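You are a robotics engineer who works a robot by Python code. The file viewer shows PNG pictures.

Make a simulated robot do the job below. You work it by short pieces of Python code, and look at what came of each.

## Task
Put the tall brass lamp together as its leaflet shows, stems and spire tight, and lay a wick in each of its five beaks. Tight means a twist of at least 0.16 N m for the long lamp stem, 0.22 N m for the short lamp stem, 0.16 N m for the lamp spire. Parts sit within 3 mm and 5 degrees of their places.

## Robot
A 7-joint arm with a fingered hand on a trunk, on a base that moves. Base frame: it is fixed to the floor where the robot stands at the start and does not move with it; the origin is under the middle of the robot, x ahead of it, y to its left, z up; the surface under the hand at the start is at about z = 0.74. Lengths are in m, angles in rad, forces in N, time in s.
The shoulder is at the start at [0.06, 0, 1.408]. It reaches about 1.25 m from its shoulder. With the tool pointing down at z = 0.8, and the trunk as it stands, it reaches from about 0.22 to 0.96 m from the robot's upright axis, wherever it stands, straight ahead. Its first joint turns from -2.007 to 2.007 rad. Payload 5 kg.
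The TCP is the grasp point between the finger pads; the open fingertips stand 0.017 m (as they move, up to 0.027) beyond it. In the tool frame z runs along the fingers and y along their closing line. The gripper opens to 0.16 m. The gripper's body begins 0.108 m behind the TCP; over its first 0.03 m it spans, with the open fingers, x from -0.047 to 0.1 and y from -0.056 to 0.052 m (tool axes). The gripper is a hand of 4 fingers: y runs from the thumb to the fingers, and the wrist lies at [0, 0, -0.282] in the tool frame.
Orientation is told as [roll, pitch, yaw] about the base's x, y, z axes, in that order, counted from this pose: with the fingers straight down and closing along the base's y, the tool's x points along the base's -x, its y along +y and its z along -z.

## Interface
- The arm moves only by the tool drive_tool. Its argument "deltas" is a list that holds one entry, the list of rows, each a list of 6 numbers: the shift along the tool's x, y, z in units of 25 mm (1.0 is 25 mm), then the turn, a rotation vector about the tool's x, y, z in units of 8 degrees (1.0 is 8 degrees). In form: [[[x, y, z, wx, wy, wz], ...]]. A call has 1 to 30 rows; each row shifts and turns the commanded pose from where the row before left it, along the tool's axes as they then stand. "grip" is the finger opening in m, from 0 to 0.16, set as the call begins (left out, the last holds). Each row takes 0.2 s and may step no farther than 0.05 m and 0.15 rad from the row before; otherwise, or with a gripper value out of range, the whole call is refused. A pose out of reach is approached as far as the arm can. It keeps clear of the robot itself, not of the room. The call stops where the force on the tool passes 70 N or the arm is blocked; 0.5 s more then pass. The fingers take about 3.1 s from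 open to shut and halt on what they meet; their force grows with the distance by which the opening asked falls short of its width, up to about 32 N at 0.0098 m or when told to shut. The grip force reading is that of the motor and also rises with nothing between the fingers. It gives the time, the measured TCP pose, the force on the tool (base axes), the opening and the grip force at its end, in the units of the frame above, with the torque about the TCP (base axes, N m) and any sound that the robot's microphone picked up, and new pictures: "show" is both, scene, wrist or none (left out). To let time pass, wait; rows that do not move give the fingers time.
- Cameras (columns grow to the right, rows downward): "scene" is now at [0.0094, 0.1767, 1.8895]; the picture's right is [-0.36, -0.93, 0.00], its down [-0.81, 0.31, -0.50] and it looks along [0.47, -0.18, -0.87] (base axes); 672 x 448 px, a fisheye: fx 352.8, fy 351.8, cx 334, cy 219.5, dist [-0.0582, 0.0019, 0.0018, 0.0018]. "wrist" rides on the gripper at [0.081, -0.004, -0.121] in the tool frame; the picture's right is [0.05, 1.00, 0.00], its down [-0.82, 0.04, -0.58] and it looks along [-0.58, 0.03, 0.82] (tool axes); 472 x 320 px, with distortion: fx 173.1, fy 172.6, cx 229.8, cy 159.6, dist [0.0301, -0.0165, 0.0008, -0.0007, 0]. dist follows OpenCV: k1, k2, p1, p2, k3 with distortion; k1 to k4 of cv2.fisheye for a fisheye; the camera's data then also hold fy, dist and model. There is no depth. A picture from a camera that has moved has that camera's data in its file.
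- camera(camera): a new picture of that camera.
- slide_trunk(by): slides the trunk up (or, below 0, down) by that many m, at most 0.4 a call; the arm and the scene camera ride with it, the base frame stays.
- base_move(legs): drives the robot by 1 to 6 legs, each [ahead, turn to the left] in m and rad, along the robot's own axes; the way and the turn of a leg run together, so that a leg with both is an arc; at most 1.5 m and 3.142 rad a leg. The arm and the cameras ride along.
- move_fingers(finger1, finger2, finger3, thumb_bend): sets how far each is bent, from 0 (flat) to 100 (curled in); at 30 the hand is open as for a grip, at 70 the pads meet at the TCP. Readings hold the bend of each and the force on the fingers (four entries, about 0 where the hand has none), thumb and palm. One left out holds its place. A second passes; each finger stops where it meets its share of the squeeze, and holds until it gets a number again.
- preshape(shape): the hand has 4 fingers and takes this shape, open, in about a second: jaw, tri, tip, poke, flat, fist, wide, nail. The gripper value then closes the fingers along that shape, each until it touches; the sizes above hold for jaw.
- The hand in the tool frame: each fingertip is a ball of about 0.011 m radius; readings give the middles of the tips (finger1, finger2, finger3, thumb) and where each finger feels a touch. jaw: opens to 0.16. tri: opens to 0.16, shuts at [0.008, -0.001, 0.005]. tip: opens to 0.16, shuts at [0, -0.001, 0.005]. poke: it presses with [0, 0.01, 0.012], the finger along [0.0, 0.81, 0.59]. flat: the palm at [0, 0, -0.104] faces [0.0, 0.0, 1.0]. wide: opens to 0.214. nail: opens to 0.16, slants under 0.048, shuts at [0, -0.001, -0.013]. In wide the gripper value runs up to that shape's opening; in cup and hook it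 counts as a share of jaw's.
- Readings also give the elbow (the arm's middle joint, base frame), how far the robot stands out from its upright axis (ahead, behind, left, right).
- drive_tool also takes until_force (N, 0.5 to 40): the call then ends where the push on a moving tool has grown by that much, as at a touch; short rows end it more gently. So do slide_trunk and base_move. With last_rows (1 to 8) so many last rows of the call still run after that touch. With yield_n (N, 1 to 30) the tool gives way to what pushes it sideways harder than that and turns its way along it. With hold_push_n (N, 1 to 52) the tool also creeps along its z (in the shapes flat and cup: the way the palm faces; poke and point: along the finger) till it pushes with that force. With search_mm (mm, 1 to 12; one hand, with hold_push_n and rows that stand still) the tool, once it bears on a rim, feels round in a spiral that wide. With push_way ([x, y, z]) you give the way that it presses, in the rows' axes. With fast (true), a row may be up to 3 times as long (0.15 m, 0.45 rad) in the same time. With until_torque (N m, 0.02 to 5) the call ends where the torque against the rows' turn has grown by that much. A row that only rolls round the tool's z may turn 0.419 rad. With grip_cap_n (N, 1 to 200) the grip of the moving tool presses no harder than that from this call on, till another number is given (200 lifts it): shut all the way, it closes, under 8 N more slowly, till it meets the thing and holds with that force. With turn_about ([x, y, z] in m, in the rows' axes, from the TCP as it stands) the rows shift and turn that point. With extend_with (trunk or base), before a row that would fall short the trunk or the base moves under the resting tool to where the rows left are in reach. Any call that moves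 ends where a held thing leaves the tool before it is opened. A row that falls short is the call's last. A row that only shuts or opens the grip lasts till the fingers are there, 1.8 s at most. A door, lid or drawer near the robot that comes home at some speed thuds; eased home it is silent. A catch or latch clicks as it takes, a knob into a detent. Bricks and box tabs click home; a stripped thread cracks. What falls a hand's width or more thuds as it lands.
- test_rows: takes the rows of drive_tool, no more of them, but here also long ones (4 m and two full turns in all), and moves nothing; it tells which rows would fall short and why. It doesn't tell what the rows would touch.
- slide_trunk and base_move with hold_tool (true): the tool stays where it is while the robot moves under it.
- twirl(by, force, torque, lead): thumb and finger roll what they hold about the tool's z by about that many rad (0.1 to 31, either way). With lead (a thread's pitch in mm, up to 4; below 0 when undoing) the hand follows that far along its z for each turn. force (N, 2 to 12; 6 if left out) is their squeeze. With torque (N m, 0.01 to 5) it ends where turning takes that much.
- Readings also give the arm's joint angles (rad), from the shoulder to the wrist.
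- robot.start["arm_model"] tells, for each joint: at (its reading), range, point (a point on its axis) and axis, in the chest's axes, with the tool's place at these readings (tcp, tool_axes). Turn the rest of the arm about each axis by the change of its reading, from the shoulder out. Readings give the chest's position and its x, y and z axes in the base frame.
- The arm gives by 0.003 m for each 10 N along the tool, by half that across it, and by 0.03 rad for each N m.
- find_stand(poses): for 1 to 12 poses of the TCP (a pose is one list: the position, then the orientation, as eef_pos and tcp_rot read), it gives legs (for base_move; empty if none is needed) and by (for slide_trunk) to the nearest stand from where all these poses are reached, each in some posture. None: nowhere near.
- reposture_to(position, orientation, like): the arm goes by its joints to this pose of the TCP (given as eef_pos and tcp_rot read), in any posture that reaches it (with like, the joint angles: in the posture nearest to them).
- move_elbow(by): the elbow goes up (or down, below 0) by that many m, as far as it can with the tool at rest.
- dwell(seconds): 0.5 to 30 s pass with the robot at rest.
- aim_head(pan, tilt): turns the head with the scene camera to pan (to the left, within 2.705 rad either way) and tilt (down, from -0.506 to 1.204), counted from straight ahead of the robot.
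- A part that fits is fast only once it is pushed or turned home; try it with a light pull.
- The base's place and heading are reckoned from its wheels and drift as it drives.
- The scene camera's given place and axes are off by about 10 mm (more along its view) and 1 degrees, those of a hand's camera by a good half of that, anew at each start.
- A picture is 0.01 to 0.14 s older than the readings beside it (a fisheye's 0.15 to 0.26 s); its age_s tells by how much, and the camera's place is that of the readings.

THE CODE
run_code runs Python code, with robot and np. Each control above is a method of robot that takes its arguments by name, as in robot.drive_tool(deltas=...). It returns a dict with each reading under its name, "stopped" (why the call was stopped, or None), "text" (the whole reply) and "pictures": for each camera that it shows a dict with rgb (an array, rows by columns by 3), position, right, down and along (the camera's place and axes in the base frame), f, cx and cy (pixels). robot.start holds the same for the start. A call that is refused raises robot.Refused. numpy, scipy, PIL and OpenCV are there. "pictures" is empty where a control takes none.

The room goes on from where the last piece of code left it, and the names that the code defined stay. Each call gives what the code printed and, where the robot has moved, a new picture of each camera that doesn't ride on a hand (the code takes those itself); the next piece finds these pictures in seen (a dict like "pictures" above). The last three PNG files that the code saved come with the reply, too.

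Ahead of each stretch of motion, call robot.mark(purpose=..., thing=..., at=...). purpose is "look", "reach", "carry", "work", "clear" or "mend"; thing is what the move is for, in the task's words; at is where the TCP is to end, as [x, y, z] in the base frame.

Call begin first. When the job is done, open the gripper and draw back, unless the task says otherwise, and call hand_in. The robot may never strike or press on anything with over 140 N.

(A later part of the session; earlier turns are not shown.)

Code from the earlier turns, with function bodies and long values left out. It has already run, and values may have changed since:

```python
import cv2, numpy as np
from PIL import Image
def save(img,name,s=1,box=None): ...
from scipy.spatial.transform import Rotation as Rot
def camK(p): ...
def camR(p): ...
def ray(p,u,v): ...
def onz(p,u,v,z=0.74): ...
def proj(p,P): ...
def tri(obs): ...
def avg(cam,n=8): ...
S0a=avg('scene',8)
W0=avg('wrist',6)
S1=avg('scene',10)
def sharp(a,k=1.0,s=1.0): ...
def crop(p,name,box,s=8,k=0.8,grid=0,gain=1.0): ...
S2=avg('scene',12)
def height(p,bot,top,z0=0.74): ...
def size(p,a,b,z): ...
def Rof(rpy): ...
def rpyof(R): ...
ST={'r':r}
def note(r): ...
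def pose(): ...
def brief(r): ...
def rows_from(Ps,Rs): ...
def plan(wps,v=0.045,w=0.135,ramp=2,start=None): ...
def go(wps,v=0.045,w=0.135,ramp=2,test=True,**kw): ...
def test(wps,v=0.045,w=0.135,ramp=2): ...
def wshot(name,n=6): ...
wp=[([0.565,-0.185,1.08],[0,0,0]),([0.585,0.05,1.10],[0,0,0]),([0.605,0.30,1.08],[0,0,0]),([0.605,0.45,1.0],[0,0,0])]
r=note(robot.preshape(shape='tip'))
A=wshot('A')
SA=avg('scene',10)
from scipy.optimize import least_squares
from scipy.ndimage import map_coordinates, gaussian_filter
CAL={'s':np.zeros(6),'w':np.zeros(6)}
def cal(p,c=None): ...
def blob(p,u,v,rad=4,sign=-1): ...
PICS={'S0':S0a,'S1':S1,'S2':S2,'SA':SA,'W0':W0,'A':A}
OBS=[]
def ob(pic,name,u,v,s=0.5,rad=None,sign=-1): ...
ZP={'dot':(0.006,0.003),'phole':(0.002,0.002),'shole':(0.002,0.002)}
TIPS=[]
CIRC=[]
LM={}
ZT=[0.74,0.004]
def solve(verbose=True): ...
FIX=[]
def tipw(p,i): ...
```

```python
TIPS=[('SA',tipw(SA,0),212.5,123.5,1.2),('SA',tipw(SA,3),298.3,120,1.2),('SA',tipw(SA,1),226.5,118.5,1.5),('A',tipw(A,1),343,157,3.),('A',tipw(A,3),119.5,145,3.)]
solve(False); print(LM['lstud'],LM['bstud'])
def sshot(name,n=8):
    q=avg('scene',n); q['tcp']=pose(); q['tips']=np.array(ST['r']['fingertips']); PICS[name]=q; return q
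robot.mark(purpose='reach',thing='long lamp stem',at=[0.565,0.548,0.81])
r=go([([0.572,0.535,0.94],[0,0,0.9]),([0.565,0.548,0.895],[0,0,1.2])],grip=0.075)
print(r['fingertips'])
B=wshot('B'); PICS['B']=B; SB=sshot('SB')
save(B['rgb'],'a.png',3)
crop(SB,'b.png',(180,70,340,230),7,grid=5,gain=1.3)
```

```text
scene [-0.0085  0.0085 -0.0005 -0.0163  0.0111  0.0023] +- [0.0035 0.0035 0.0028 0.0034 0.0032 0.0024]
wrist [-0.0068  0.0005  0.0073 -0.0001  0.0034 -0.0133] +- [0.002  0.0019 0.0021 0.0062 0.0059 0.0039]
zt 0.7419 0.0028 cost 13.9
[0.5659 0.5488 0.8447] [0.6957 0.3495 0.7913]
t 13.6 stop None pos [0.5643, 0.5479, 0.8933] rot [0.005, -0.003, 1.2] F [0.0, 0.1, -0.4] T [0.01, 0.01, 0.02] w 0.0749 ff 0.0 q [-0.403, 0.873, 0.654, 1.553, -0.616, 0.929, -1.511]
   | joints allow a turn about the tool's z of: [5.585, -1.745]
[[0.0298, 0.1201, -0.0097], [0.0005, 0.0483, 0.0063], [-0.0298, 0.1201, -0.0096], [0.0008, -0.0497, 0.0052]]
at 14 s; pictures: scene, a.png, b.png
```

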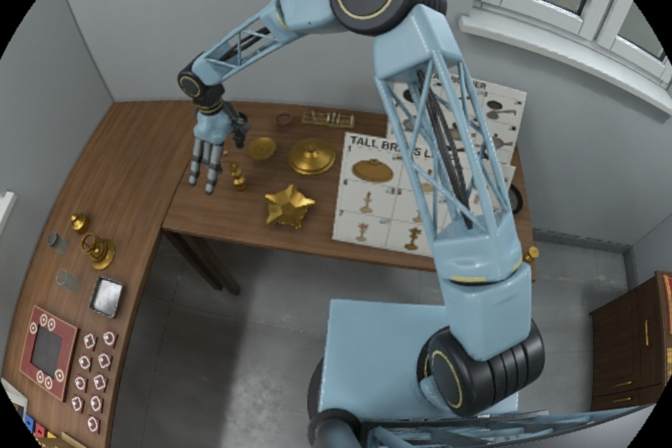

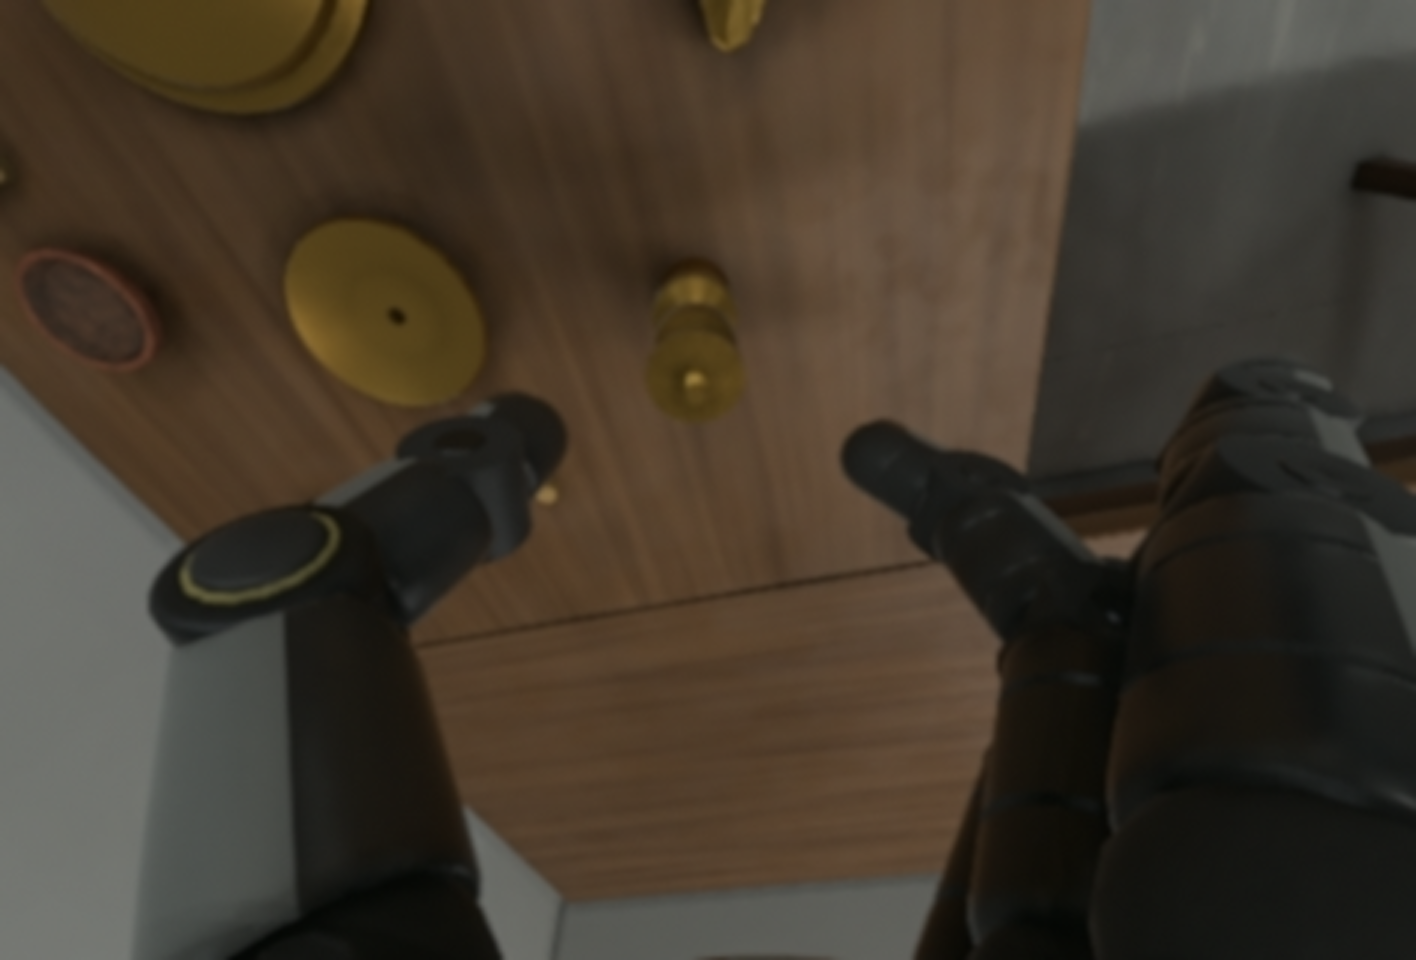

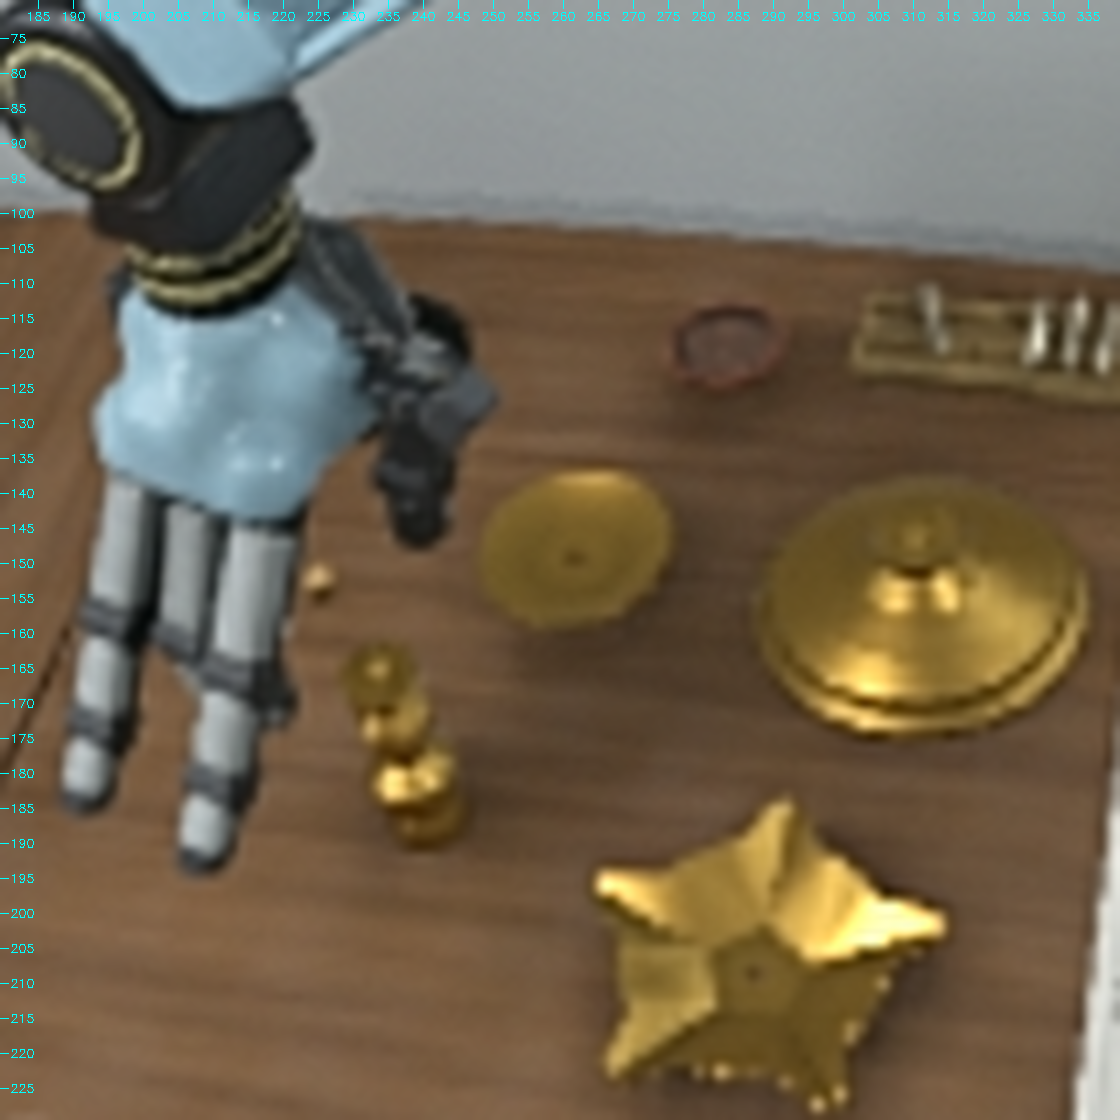

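```python
def circ_pts(c,n=72,r=None):
    a=np.linspace(0,2*np.pi,n,endpoint=False); r=c[3] if r is None else r
    return np.c_[c[0]+r*np.cos(a),c[1]+r*np.sin(a),np.full(n,c[2])]
def feat(p,mode):
    f=p['f32']
    if mode=='yel': return f[...,1]-f[...,2]
    if mode=='gray': return f.mean(2)
    if mode=='red': return f[...,0]-f[...,1]
    if mode=='sat': return 100*(f[...,1]-f[...,2])/(f.mean(2)+10)
def edges(p,uv,mode='yel',sign=-1,w=2.5,keep=None,minr=0.3):
    g=gaussian_filter(feat(p,mode),0.6); t=np.roll(uv,-1,0)-np.roll(uv,1,0); n=np.c_[t[:,1],-t[:,0]]; n/=np.linalg.norm(n,axis=1)[:,None]
    if ((uv-uv.mean(0))*n).sum()<0: n=-n
    s=np.arange(-w,w+.01,.1); E=[];Sg=[]
    for i in range(len(uv)):
        if keep is not None and not keep(uv[i]): continue
        if not(3<uv[i,0]<g.shape[1]-4 and 3<uv[i,1]<g.shape[0]-4): continue
        q=uv[i]+s[:,None]*n[i]
        d=map_coordinates(g,(q+.6*n[i])[:,::-1].T,order=3)-map_coordinates(g,(q-.6*n[i])[:,::-1].T,order=3)
        d=np.abs(d) if sign==0 else d*sign
        k=d.argmax()
        if 0<k<len(s)-1: E.append(q[k]);Sg.append(d[k])
    E=np.array(E);Sg=np.array(Sg); return E[Sg>minr*np.median(Sg)]
def norm_rays(p,E): return np.array([camR(p)@ray(p,*e) for e in E])
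def fit_circle(p,E,c,fixr=False):
    D=np.array([ray(p,*e) for e in E]); o=p['position']; Q=o+D*((c[2]-o[2])/D[:,2])[:,None]
    f=lambda x:(np.hypot(Q[:,0]-x[0],Q[:,1]-x[1])-(c[3] if fixr else x[2]))/0.0005
    s=least_squares(f,[c[0],c[1],c[3]],loss='cauchy',x_scale=.001); e=np.abs(s.fun)*.0005
    return np.array([s.x[0],s.x[1],c[2],c[3] if fixr else s.x[2]]),e
EDG={}
def getcirc(pic,name,c=None,s=0.3,add=True,its=3,fixr=False,**kw):
    p=cal(PICS[pic]); c=np.array(LM[name] if c is None else c,float); w=kw.pop('w',3)
    for it in range(its):
        E=edges(p,proj(p,circ_pts(c)),w=w if it==0 else 2,**kw); c,e=fit_circle(p,E,c,fixr)
    px=e/np.linalg.norm(c[:3]-p['position'])*p['f']; E=E[px<0.9]
    EDG[pic,name]=E
    if add:
        CIRC[:]=[x for x in CIRC if not(x[0]==pic and x[1]==name)]; CIRC.append((pic,name,norm_rays(p,E),s))
        if name not in LM: LM[name]=c
    print(pic,name,c,len(E)); return c
def show(pic,fn,box,s=8,circles=(),pts=(),gain=1.3,grid=5,edg=True,k=0.8):
    p=cal(PICS[pic]); a=crop(p,fn,box,s,grid=grid,gain=gain,k=k)
    T=lambda q:(int(round((q[0]-box[0]+.5)*s)),int(round((q[1]-box[1]+.5)*s)))
    if edg:
        for (pp,n),E in EDG.items():
            if pp==pic:
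                for e in E: cv2.circle(a,T(e),1,(255,0,0),-1)
    for c in circles:
        for e in proj(p,circ_pts(c,48)): cv2.circle(a,T(e),1,(0,255,255),-1)
    for P in pts: cv2.drawMarker(a,T(proj(p,P)[0]),(0,255,0),cv2.MARKER_CROSS,10,1)
    Image.fromarray(a).save(fn)
def c0(pic,u,v,z,r): return np.r_[onz(cal(PICS[pic]),u,v,z),r]
ob('B','phole',132,105,.3,5);ob('B','dot',182,164.5,.6);ob('B','lstud',231.5,127.5,.8)
ob('SB','dot',224.8,152.5,.4,3,1);ob('SB','phole',261.4,149,.5,2);ob('SB','shole',287.3,208.5,.5,2);ob('SB','lstud',233.5,165,.6,2,1)
for i in (0,2): print(proj(cal(SB),tipw(SB,i)))
getcirc('A','ltop',c0('A',302,74,0.836,0.018),mode='yel')
getcirc('B','ltop',c0('B',231.5,124.5,0.836,0.018),mode='yel',keep=lambda q:q[1]>119)
getcirc('A','prim',c0('A',255,135,0.755,0.047),mode='yel')
getcirc('B','prim',c0('B',128,104,0.755,0.047),mode='yel',w=4)
getcirc('SB','prim',c0('SB',261.5,148,0.755,0.047),mode='yel',s=.4)
getcirc('S1','prim',c0('S1',272.5,194.5,0.755,0.047),mode='yel',s=.4)
getcirc('A','btop',c0('A',181,133.2,0.783,0.019),mode='gray',w=2)
solve()
show('B','a.png',(185,70,290,165),11,circles=[LM['ltop']],gain=1.8)
show('A','b.png',(145,40,325,160),7,circles=[LM['ltop'],LM['prim'],LM['btop']])
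```

```text
[[210.4475 190.5237]]
[[193.6882 182.3091]]
A ltop [0.5652 0.5486 0.836  0.0174] 72
B ltop [0.5686 0.5496 0.836  0.0175] 48
A prim [0.7111 0.5103 0.755  0.046 ] 72
B prim [0.7131 0.5115 0.755  0.0458] 72
SB prim [0.7122 0.5109 0.755  0.0459] 60
S1 prim [0.7107 0.5118 0.755  0.0459] 72
A btop [0.7014 0.3458 0.783  0.0191] 71
  res A lstud [-1.44 -0.84]
  tip SA [-0.78 -1.01]
  tip SA [0.31 0.4 ]
  tip SA [1.73 0.56]
  tip A [-3.39 -1.05]
  tip A [-3.9   0.36]
  circ A ltop 72 rms 0.13
  circ B ltop 48 rms 0.12
  circ A prim 72 rms 0.25
  circ B prim 72 rms 0.23
  circ SB prim 60 rms 0.31
  circ S1 prim 72 rms 0.29
  circ A btop 71 rms 0.2
scene [-0.0092  0.0084  0.0012 -0.0161  0.0106  0.0012] +- [0.003  0.003  0.0025 0.0027 0.0027 0.0023]
wrist [-0.0035  0.0017  0.0081  0.0028 -0.0002 -0.0119] +- [0.0009 0.0015 0.0016 0.0039 0.0039 0.0033]
zt 0.7422 0.0025 cost 29.7
bstud [0.6965 0.3512 0.79  ] [0.0029 0.0013 0.0044]
dot [0.6885 0.6349 0.7493] [0.0019 0.0018 0.0031]
knob [0.8401 0.6529 0.7744] [0.0082 0.005  0.0097]
lTL [0.5765 0.243  0.9928] [0.0082 0.0016 0.0108]
lTR [ 0.5244 -0.1781  1.0049] [0.0013 0.001  0.003 ]
lstud [0.5658 0.5494 0.8449] [0.0011 0.0015 0.0032]
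phole [0.7122 0.5128 0.744 ] [0.0018 0.0012 0.0029]
sTL [0.8688 0.11   1.0016] [0.0034 0.0022 0.0031]
sTR [ 0.8456 -0.3075  1.0037] [0.0055 0.0025 0.0038]
shole [0.4985 0.3915 0.7443] [0.0007 0.0007 0.0025]
w1m [0.8631 0.3655 0.7585] [0.0074 0.0021 0.0082]
w2m [0.8576 0.3145 0.7618] [0.0061 0.0022 0.0068]
w3m [0.86   0.297  0.7583] [0.006  0.0022 0.0067]
w4m [0.8595 0.2797 0.7585] [0.0056 0.0023 0.0063]
w5m [0.8587 0.2333 0.7564] [0.0051 0.0024 0.0057]
btop [0.7377 0.3276 0.7129 0.0229] [0.0012 0.0014 0.0007 0.0003]
ltop [0.566  0.5504 0.8378 0.0173] [0.0008 0.0022 0.0056 0.0005]
prim [0.7122 0.5126 0.7531 0.0462] [0.0018 0.0012 0.003  0.0004]
at 14 s; pictures: a.png, b.png
```

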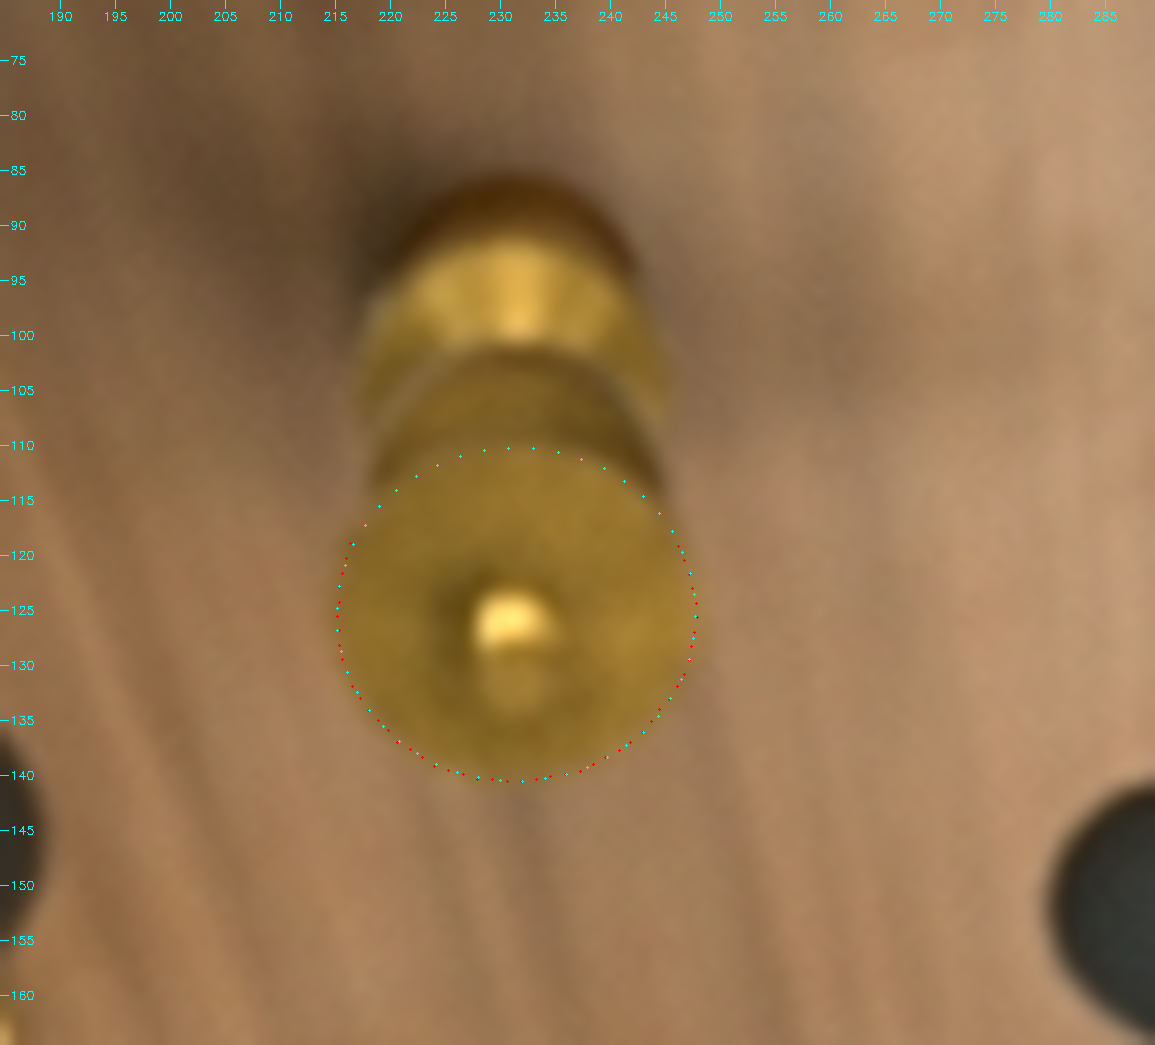

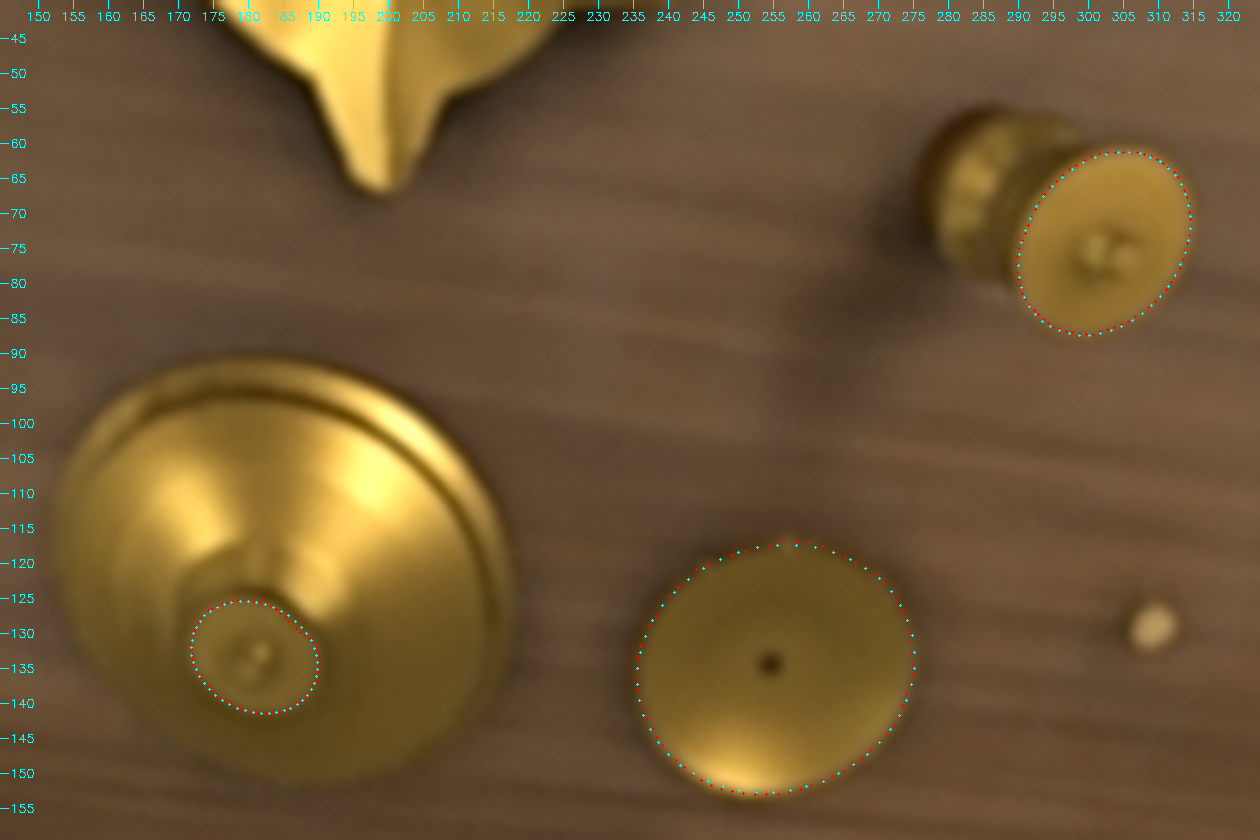

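```python
OBS[:]=[o for o in OBS if not(o[1]=='lstud' and o[0] in('A','B'))]
ob('A','lstudtop',305,76.4,.6);ob('B','lstudtop',231.5,131.6,.6)
ZP['btop']=(0.042,0.01); LM['btop']=c0('A',181,133.2,0.783,0.019)
print('leaflet foot',onz(cal(A),124.7,77.7,0.742),onz(cal(A),112,0,0.742))
r=go([([0.566,0.5505,0.835],[0,0,1.2])],v=0.03,ramp=1)
C=wshot('C'); PICS['C']=C
getcirc('C','ltop',mode='yel',w=4)
solve(False)
show('C','a.png',(170,75,300,195),9,circles=[LM['ltop']],gain=1.8)
print(LM['lstudtop'])
```

```text
leaflet foot [0.6064 0.238  0.742 ] [0.4902 0.2502 0.742 ]
t 14.7 stop None pos [0.5684, 0.5526, 0.8343] rot [-0.01, 0.004, 1.198] F [-0.5, -0.4, 0.0] T [-0.02, -0.03, 0.01] w 0.0752 ff 0.1 q [-0.44, 0.946, 0.602, 1.543, -0.663, 0.864, -1.48]
   | joints allow a turn about the tool's z of: [5.585, -1.745]
C ltop [0.5666 0.5525 0.8378 0.0177] 65
scene [-0.0086  0.0086  0.0012 -0.0157  0.0103  0.0011] +- [0.0031 0.003  0.0024 0.0027 0.0027 0.0023]
wrist [-0.0033  0.0015  0.008   0.0018 -0.0014 -0.012 ] +- [0.0006 0.0013 0.0015 0.0032 0.003  0.0033]
zt 0.742 0.0024 cost 33.1
btop [0.7011 0.3477 0.784  0.0189] [0.0054 0.0031 0.0103 0.0006]
ltop [0.5649 0.5468 0.8466 0.0164] [0.0005 0.0006 0.0021 0.0002]
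prim [0.7126 0.5125 0.7529 0.0462] [0.0017 0.0011 0.0029 0.0004]
[0.5653 0.5481 0.8557]
at 15 s; pictures: scene, a.png
```

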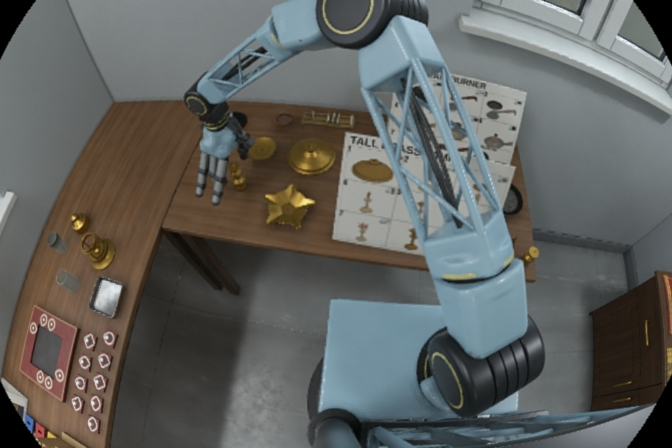

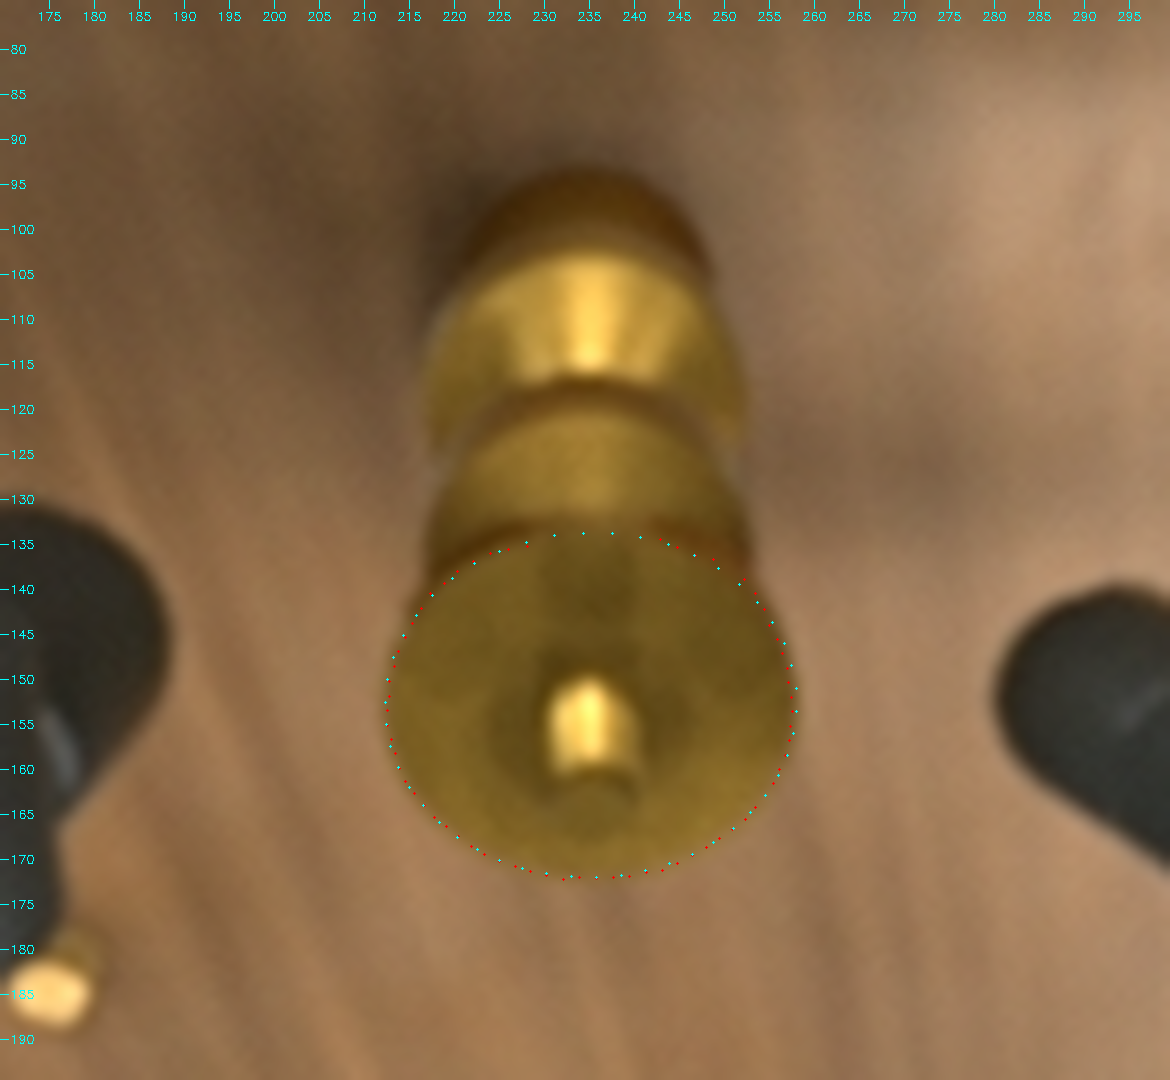

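```python
def ringfit(pic,pts,ax):
    p=cal(PICS[pic]); D=np.array([ray(p,*e) for e in pts]); o=p['position']
    def f(x):
        Q=o+D*((x[0]-o[2])/D[:,2])[:,None]; return np.hypot(Q[:,0]-ax[0],Q[:,1]-ax[1])-x[1]
    s=least_squares(f,[0.78,0.017],x_scale=.001); return s.x,s.fun
ax=LM['ltop'][:2]
print('foot',ringfit('C',[(221,103),(225,97),(235,92.8),(244,97),(248.5,104)],ax))
print('bulb1',ringfit('C',[(216.7,119),(219,110.5),(226,104.5),(235,102.3),(245,105.5),(250.5,111),(252.7,119)],ax))
print('bulb2',ringfit('C',[(216.7,135),(219,126),(226,119),(235,116.2),(244,119),(250.5,126),(253,135)],ax))
print('foot',ringfit('B',[(219.5,95),(223,89),(231,85.5),(239,89),(242.7,95)],ax))
print('bulb1',ringfit('B',[(217,106),(221.5,96.3),(231,91.5),(241,96.3),(245.5,106)],ax))
print('bulb2',ringfit('B',[(218,114),(222,105),(231,100.8),(240.5,105),(245,114)],ax))
rings=[np.r_[ax,0.744,0.017],np.r_[ax,0.781,0.0185],np.r_[ax,0.815,0.0155],LM['ltop']]
show('C','a.png',(190,80,280,180),10,circles=rings,gain=1.8,edg=False)
show('SB','b.png',(218,150,260,198),20,circles=rings,gain=1.5,edg=False)
show('S2','c.png',(218,150,260,198),20,gain=1.6,edg=False,k=1.5)
```

```text
foot (array([0.7457, 0.017 ]), array([-0.0003, -0.0003,  0.0004, -0.0001,  0.0004]))
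bulb1 (array([0.7842, 0.0182]), array([-0.0002,  0.0002, -0.0001,  0.    , -0.0001,  0.0001,  0.0001]))
bulb2 (array([0.8146, 0.0157]), array([ 0.0001, -0.0003, -0.0001,  0.0005,  0.    , -0.0004,  0.0003]))
foot (array([0.749 , 0.0174]), array([ 0.0003,  0.0001,  0.0002, -0.0004, -0.0002]))
bulb1 (array([0.7865, 0.0182]), array([ 0.0002, -0.0003,  0.0006, -0.0004,  0.    ]))
bulb2 (array([0.8145, 0.0155]), array([-0.0001, -0.0002,  0.0004, -0.0003,  0.0003]))
at 15 s; pictures: a.png, b.png, c.png
```

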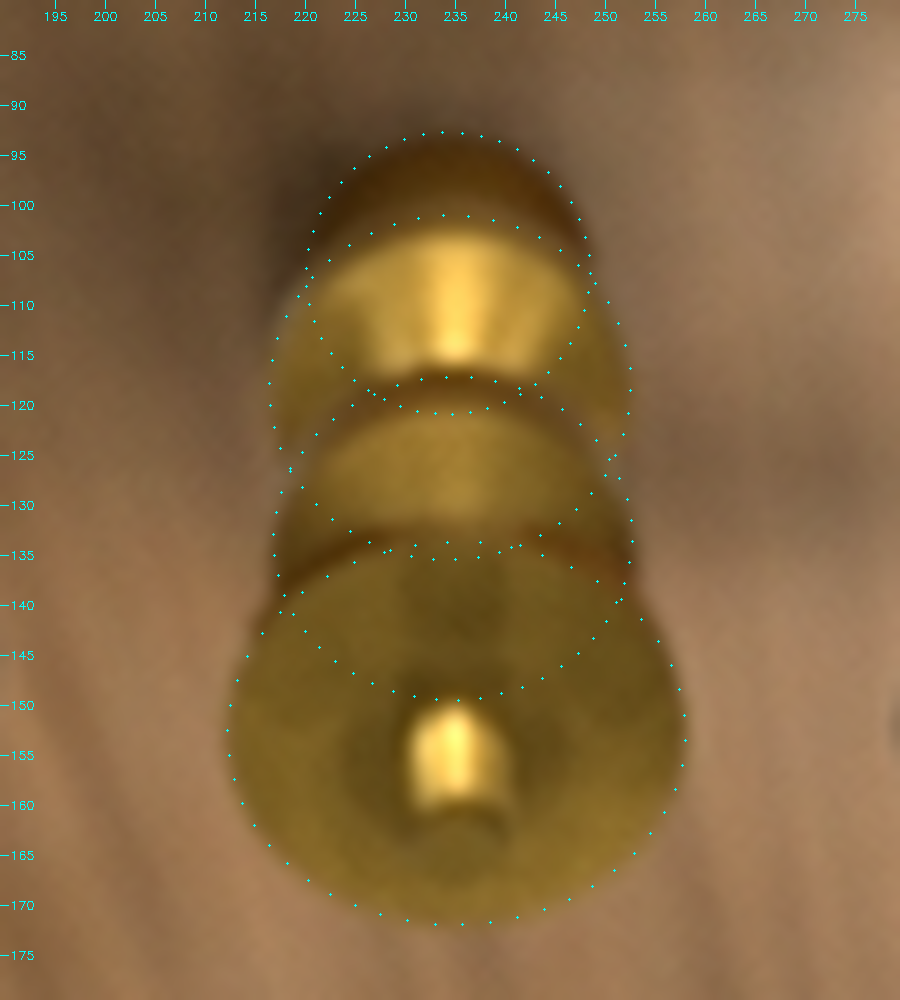

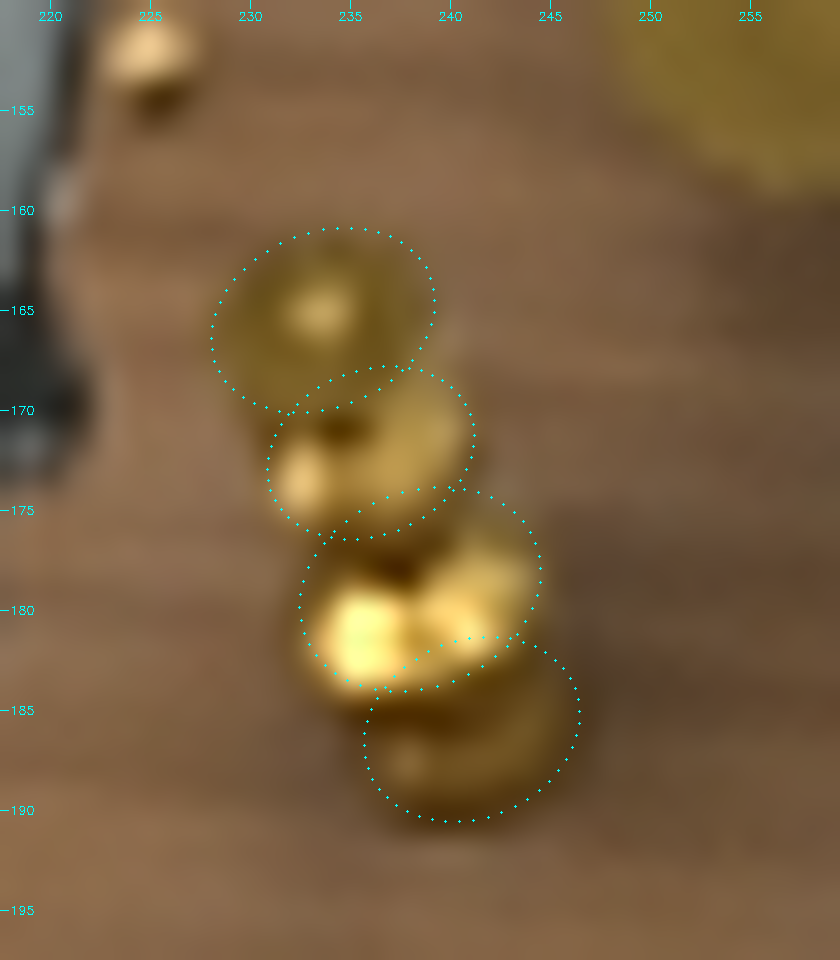

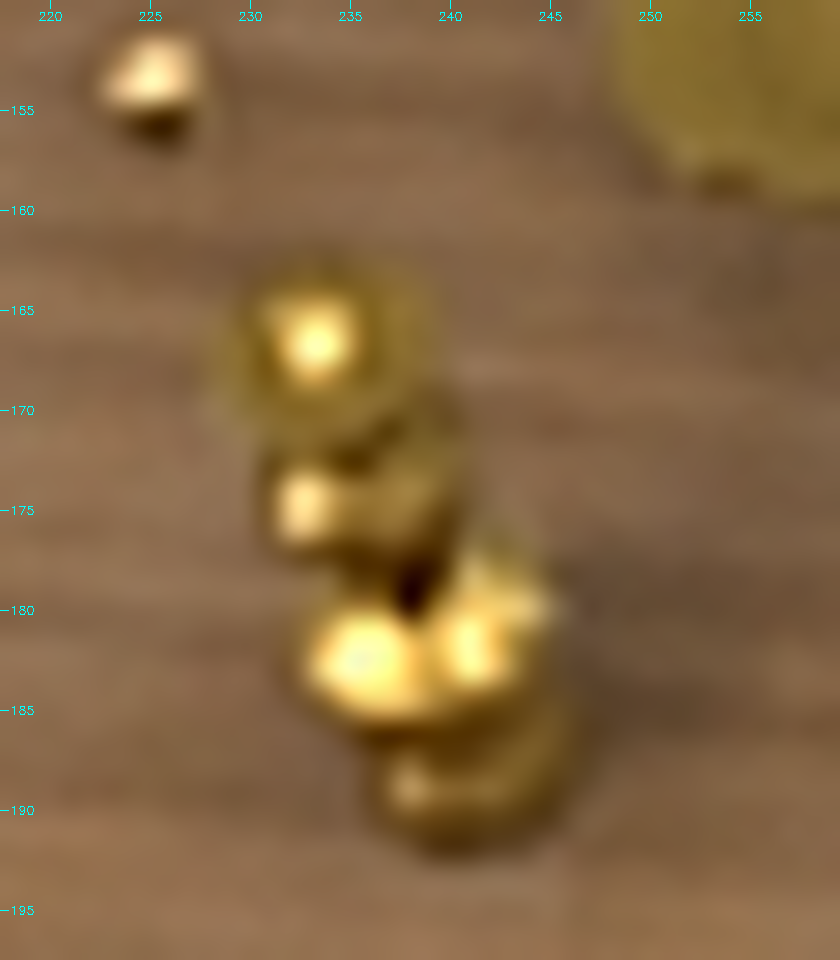

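```python
r=go([([0.5651,0.5474,0.805],[0,0,1.2])],v=0.014,ramp=1,grip=0.052)
D=wshot('D'); PICS['D']=D; print(r['fingertips'])
getcirc('D','ltop',mode='yel',w=4)
solve(False)
P,R=pose(); print('axis in tool',R.T@(np.r_[LM['ltop'][:2],0.799]-P))
show('D','a.png',(150,80,320,230),7,circles=[LM['ltop']],gain=1.8)
```

```text
t 15.7 stop None pos [0.5626, 0.5464, 0.8055] rot [0.003, -0.002, 1.198] F [-1.3, 1.2, 0.3] T [-0.04, 0.02, 0.0] w 0.0463 ff 0.1 q [-0.438, 0.976, 0.586, 1.56, -0.677, 0.815, -1.471]
   | joints allow a turn about the tool's z of: [5.585, -1.745]
[[0.0299, 0.1229, -0.0135], [0.0005, 0.0299, 0.005], [-0.0297, 0.1218, -0.0129], [-0.0006, -0.0365, 0.0043]]
D ltop [0.5648 0.5449 0.8466 0.0164] 60
scene [-0.0085  0.0086  0.0016 -0.016   0.0102  0.0006] +- [0.0031 0.003  0.0024 0.0027 0.0027 0.0023]
wrist [-0.0022  0.0006  0.0083  0.0012 -0.0033 -0.0151] +- [0.0005 0.0012 0.0016 0.0029 0.0029 0.0033]
zt 0.7422 0.0024 cost 55.4
btop [0.7006 0.3481 0.7842 0.0189] [0.0054 0.0031 0.0103 0.0006]
ltop [0.5646 0.5482 0.8425 0.017 ] [0.0005 0.0005 0.0018 0.0001]
prim [0.7113 0.5123 0.7538 0.0461] [0.0017 0.0011 0.0029 0.0004]
axis in tool [-0.0024 -0.0013  0.0065]
at 16 s; pictures: scene, a.png
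```

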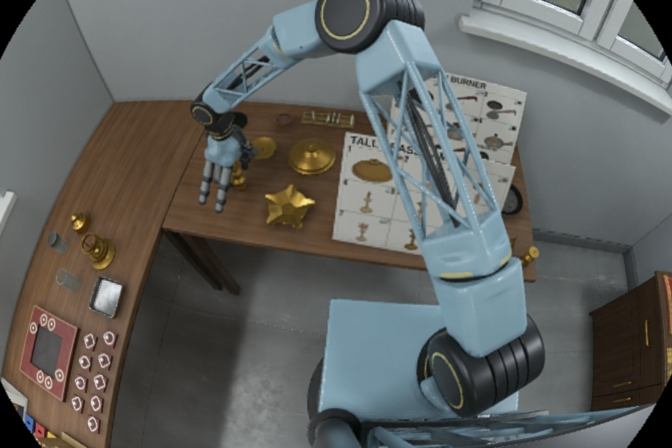

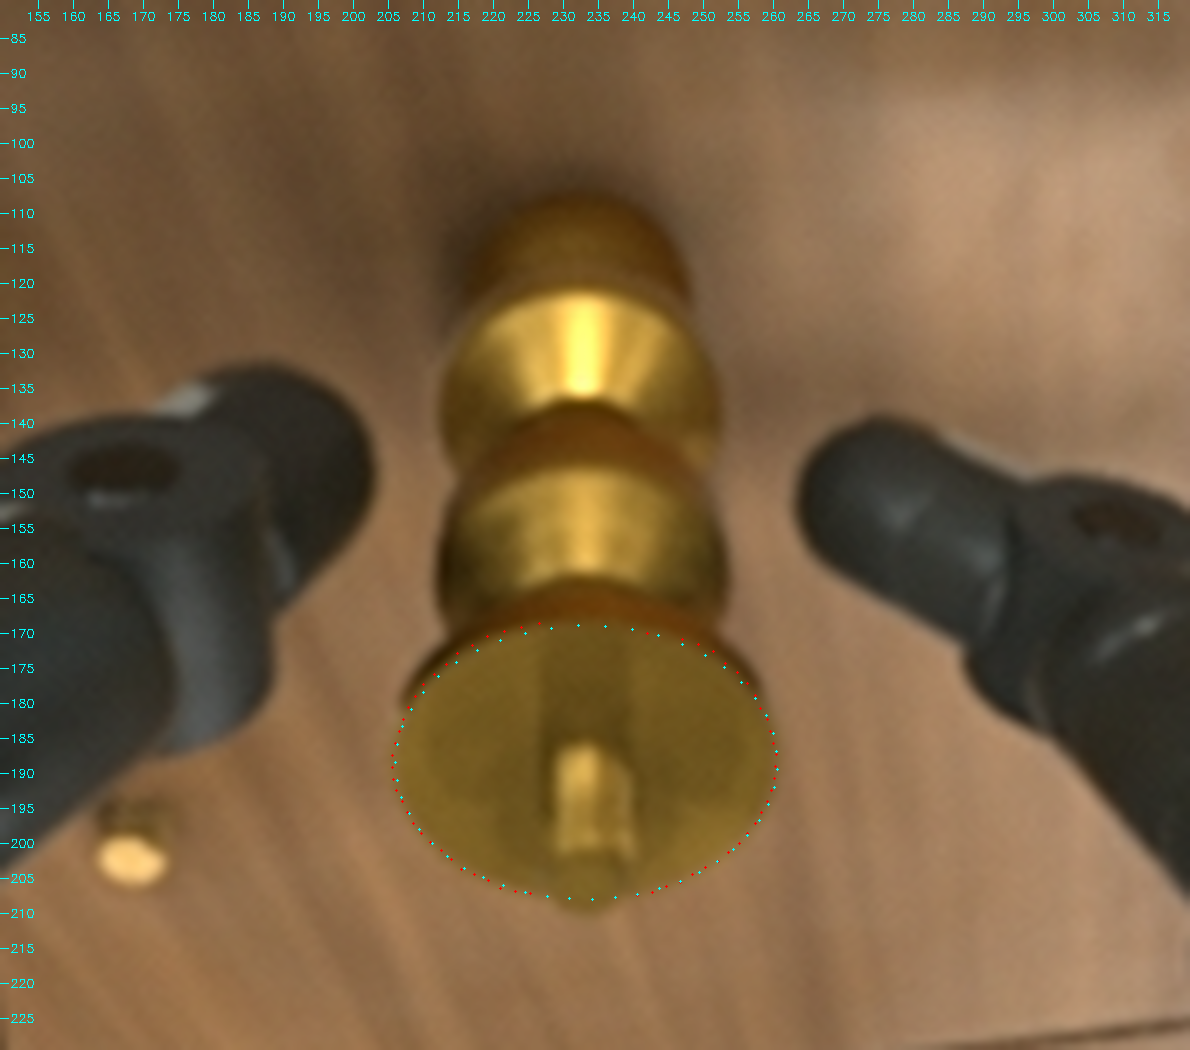

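```python
PERT={}
def cal(p,c=None,e=None):
    if c is None: c=CAL['s' if p['model']=='fisheye' else 'w']
    if e is None: e=p.get('e',np.zeros(6))
    R=camR(p); U,_,Vt=np.linalg.svd(R); R=U@Vt
    q=dict(p); pos=np.array(p['position'])+R.T@c[:3]
    R2=Rot.from_rotvec(c[3:]).as_matrix().T@R
    E=Rot.from_rotvec(e[3:]).as_matrix(); piv=p['tcp'][0] if p['model']!='fisheye' else pos
    q['position']=piv+E@(pos-piv)+e[:3]; R2=R2@E.T
    q['right'],q['down'],q['along']=R2; return q
from scipy.sparse import lil_matrix
SW=np.array([.0008]*3+[.003]*3); SS=np.array([.0008]*3+[.0012]*3)
def solve(verbose=True,quiet=False):
    names=sorted({o[1] for o in OBS}); X0=[]
    for n in names:
        if n in LM: X0.append(LM[n]); continue
        oo=[(cal(PICS[o[0]]),o[2],o[3]) for o in OBS if o[1]==n]
        X0.append(tri(oo)[0] if len(oo)>1 else onz(*oo[0]))
    cn=sorted({c[1] for c in CIRC}); pn=sorted({o[0] for o in OBS}|{c[0] for c in CIRC})
    x0=np.r_[CAL['s'],CAL['w'],CAL.get('zt',0.74),np.ravel(X0),np.ravel([LM[n] for n in cn]),np.ravel([PICS[k].get('e',np.zeros(6)) for k in pn])]
    i1=13+3*len(names); i2=i1+4*len(cn)
    cache={}
    def res(x,det=False):
        cs,cw,zt=x[:6],x[6:12],x[12]; X=x[13:i1].reshape(-1,3); C=x[i1:i2].reshape(-1,4); Ee=x[i2:].reshape(-1,6)
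        P={};out=[cs/np.array([.01,.01,.015,.017,.017,.017]),cw/np.array([.006,.006,.008,.01,.01,.01]),[(zt-ZT[0])/ZT[1]]]
        for k,e in zip(pn,Ee):
            p=PICS[k]; fe=p['model']=='fisheye'; c=cs if fe else cw; key=(c.tobytes(),e.tobytes())
            if cache.get(k,(None,))[0]!=key: cache[k]=(key,cal(p,c,e))
            P[k]=cache[k][1]; out.append(e/(SS if fe else SW))
        G=lambda n: X[names.index(n)] if n in names else C[cn.index(n)]
        for k in pn:
            oo=[o for o in OBS if o[0]==k]
            if not oo: continue
            e=proj(P[k],[G(o[1]) for o in oo])-np.array([o[2:4] for o in oo]); s=np.array([o[4] for o in oo]); out.append((e/s[:,None]).ravel())
            if det:
                for o,ee in zip(oo,e):
                    if np.abs(ee).max()>1.7*o[4]: print('  res',k,o[1],ee.round(2))
        for n,(h,s) in ZP.items():
            if n in names or n in cn: out.append([(G(n)[2]-zt-h)/s])
        for pic,Pw,u,v,s in TIPS:
            pp=P[pic] if PICS[pic]['model']=='fisheye' else cal(PICS[pic],cw,np.zeros(6))
            e=proj(pp,Pw)[0]-(u,v); out.append(e/s)
            if det: print('  tip',pic,e.round(2))
        for pic,n,N,s in CIRC:
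            c=G(n); p=P[pic]; D=N@camR(p); o=p['position']; t=(c[2]-o[2])/D[:,2]; Q=o+D*t[:,None]
            e=(np.hypot(Q[:,0]-c[0],Q[:,1]-c[1])-c[3])/np.linalg.norm(c[:3]-o)*p['f']; out.append(e/s/np.sqrt(max(1,len(e)/6)))
            if det and np.sqrt((e**2).mean())>0.35: print('  circ',pic,n,len(e),'rms',np.sqrt((e**2).mean()).round(2))
        for n,k,val,s in FIX:
            if n in names or n in cn: out.append([(G(n)[k]-val)/s])
        for a,b,s in COAX:
            if (a in names or a in cn) and (b in names or b in cn): out.append((G(a)[:2]-G(b)[:2])/s)
        return np.concatenate(out)
    sol=least_squares(res,x0,loss='soft_l1',f_scale=2.,x_scale=0.005,max_nfev=12)
    x=sol.x; sd=np.sqrt(np.diag(np.linalg.pinv(sol.jac.T@sol.jac)))
    CAL['s'],CAL['w'],CAL['zt']=x[:6],x[6:12],x[12]
    for k,e in zip(pn,x[i2:].reshape(-1,6)):
        PICS[k]['e']=e.copy()
        if verbose and PICS[k]['model']!='fisheye': print('  e',k,e)
    if verbose: res(x,True)
    print('scene',x[:6]);print('wrist',x[6:12],'+-',sd[6:12]);print('zt',x[12].round(4),sd[12].round(4),'cost',round(sol.cost,1))
    for i,n in enumerate(names): LM[n]=x[13+3*i:16+3*i].copy(); SD[n]=sd[13+3*i:16+3*i]
    for i,n in enumerate(cn):
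        k=i1+4*i; LM[n]=x[k:k+4].copy(); SD[n]=sd[k:k+4]
        if not quiet: print(n,LM[n],SD[n])
SD={};COAX=[('ltop','lstudtop',.0002),('prim','phole',.0003),('lfoot','ltop',.0002)]
for k in 'CD':
    p=cal(PICS[k]); u,v=proj(p,LM['phole'])[0]; ob(k,'phole',u,v,.3,6); getcirc(k,'prim',mode='yel',w=4,keep=lambda q:q[1]<128 or q[0]<95)
ob('C','dot',174.2,185,.5,7,1);ob('D','dot',168.2,202.5,.5,7,1)
ob('C','lstudtop',235,163.7,.6);ob('D','lstudtop',233.6,205,.6)
ob('A','dottop',309.3,129,.4,5,1)
for o in list(OBS):
    if o[1]=='dot' and o[0] in 'ABCD': OBS.remove(o); ob(o[0],'dottop',*o[2:])
COAX.append(('dot','dottop',.002))
TIPS+=[('D',tipw(D,1),275,151,2.),('D',tipw(D,3),187.5,146.7,2.)]
LM['lfoot']=np.r_[LM['ltop'][:2],0.744,0.017]; ZP['lfoot']=(0.001,0.0015)
for k in 'BCD':
    p=cal(PICS[k]); vc=proj(p,LM['lfoot'][:3])[0][1]
    E=edges(p,proj(p,circ_pts(LM['lfoot'])),mode='gray',sign=1,w=2.5,keep=lambda q:q[1]<vc-3); EDG[k,'lfoot']=E; CIRC.append((k,'lfoot',norm_rays(p,E),.5))
import time;t=time.time();solve();print(time.time()-t)
p=cal(D); pr=cal(D,e=np.zeros(6)); P,R=D['tcp']
def intool(pic,X):
    e=PICS[pic].get('e',np.zeros(6)); P,R=PICS[pic]['tcp']; return (Rot.from_rotvec(e[3:]).as_matrix()@R).T@(np.array(X)[:3]-P-e[:3])
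print('axis in tool',intool('D',np.r_[LM['ltop'][:2],0.799]),LM['lstudtop'])
show('D','a.png',(0,0,472,320),3,circles=[LM['ltop'],LM['prim'],LM['lfoot']],gain=1.8,grid=20)
```

```text
C prim [0.7106 0.5139 0.7538 0.0471] 47
D prim [0.71   0.5128 0.7538 0.0474] 46
  e A [ 0.0004  0.0002 -0.     -0.0006 -0.0002  0.0004]
  e B [ 0.0001 -0.      0.0003  0.0001  0.0017 -0.0009]
  e C [-0.0002 -0.0007 -0.0001 -0.0007  0.0011  0.0004]
  e D [-0.0004  0.0006 -0.0002 -0.0022  0.0015  0.0005]
  e W0 [-0.0002 -0.0002  0.0001 -0.0002 -0.0005 -0.0002]
  tip SA [-1.04 -1.19]
  tip SA [0.15 0.14]
  tip SA [1.5  0.36]
  tip A [-2.96 -1.61]
  tip A [-4.11 -0.21]
  tip D [-2.72 -0.06]
  tip D [3.07 1.24]
  circ D prim 46 rms 0.46
scene [-0.0077  0.0079  0.0027 -0.0166  0.0091  0.0015]
wrist [-0.0037  0.0027  0.0085  0.0069  0.0003 -0.0115] +- [0.0009 0.001  0.0017 0.0035 0.0037 0.0038]
zt 0.7423 0.0022 cost 50.2
btop [0.7008 0.3483 0.7842 0.0189] [0.0054 0.0032 0.0102 0.0006]
lfoot [0.5654 0.5479 0.7434 0.0183] [0.0009 0.001  0.0024 0.0003]
ltop [0.5654 0.5479 0.8446 0.0167] [0.0009 0.001  0.0019 0.0002]
prim [0.712  0.5128 0.7524 0.0465] [0.0015 0.0013 0.0022 0.0003]
5.970132350921631
axis in tool [-0.002  -0.0027  0.0063] [0.5654 0.5479 0.8564]
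at 16 s; pictures: a.png
```

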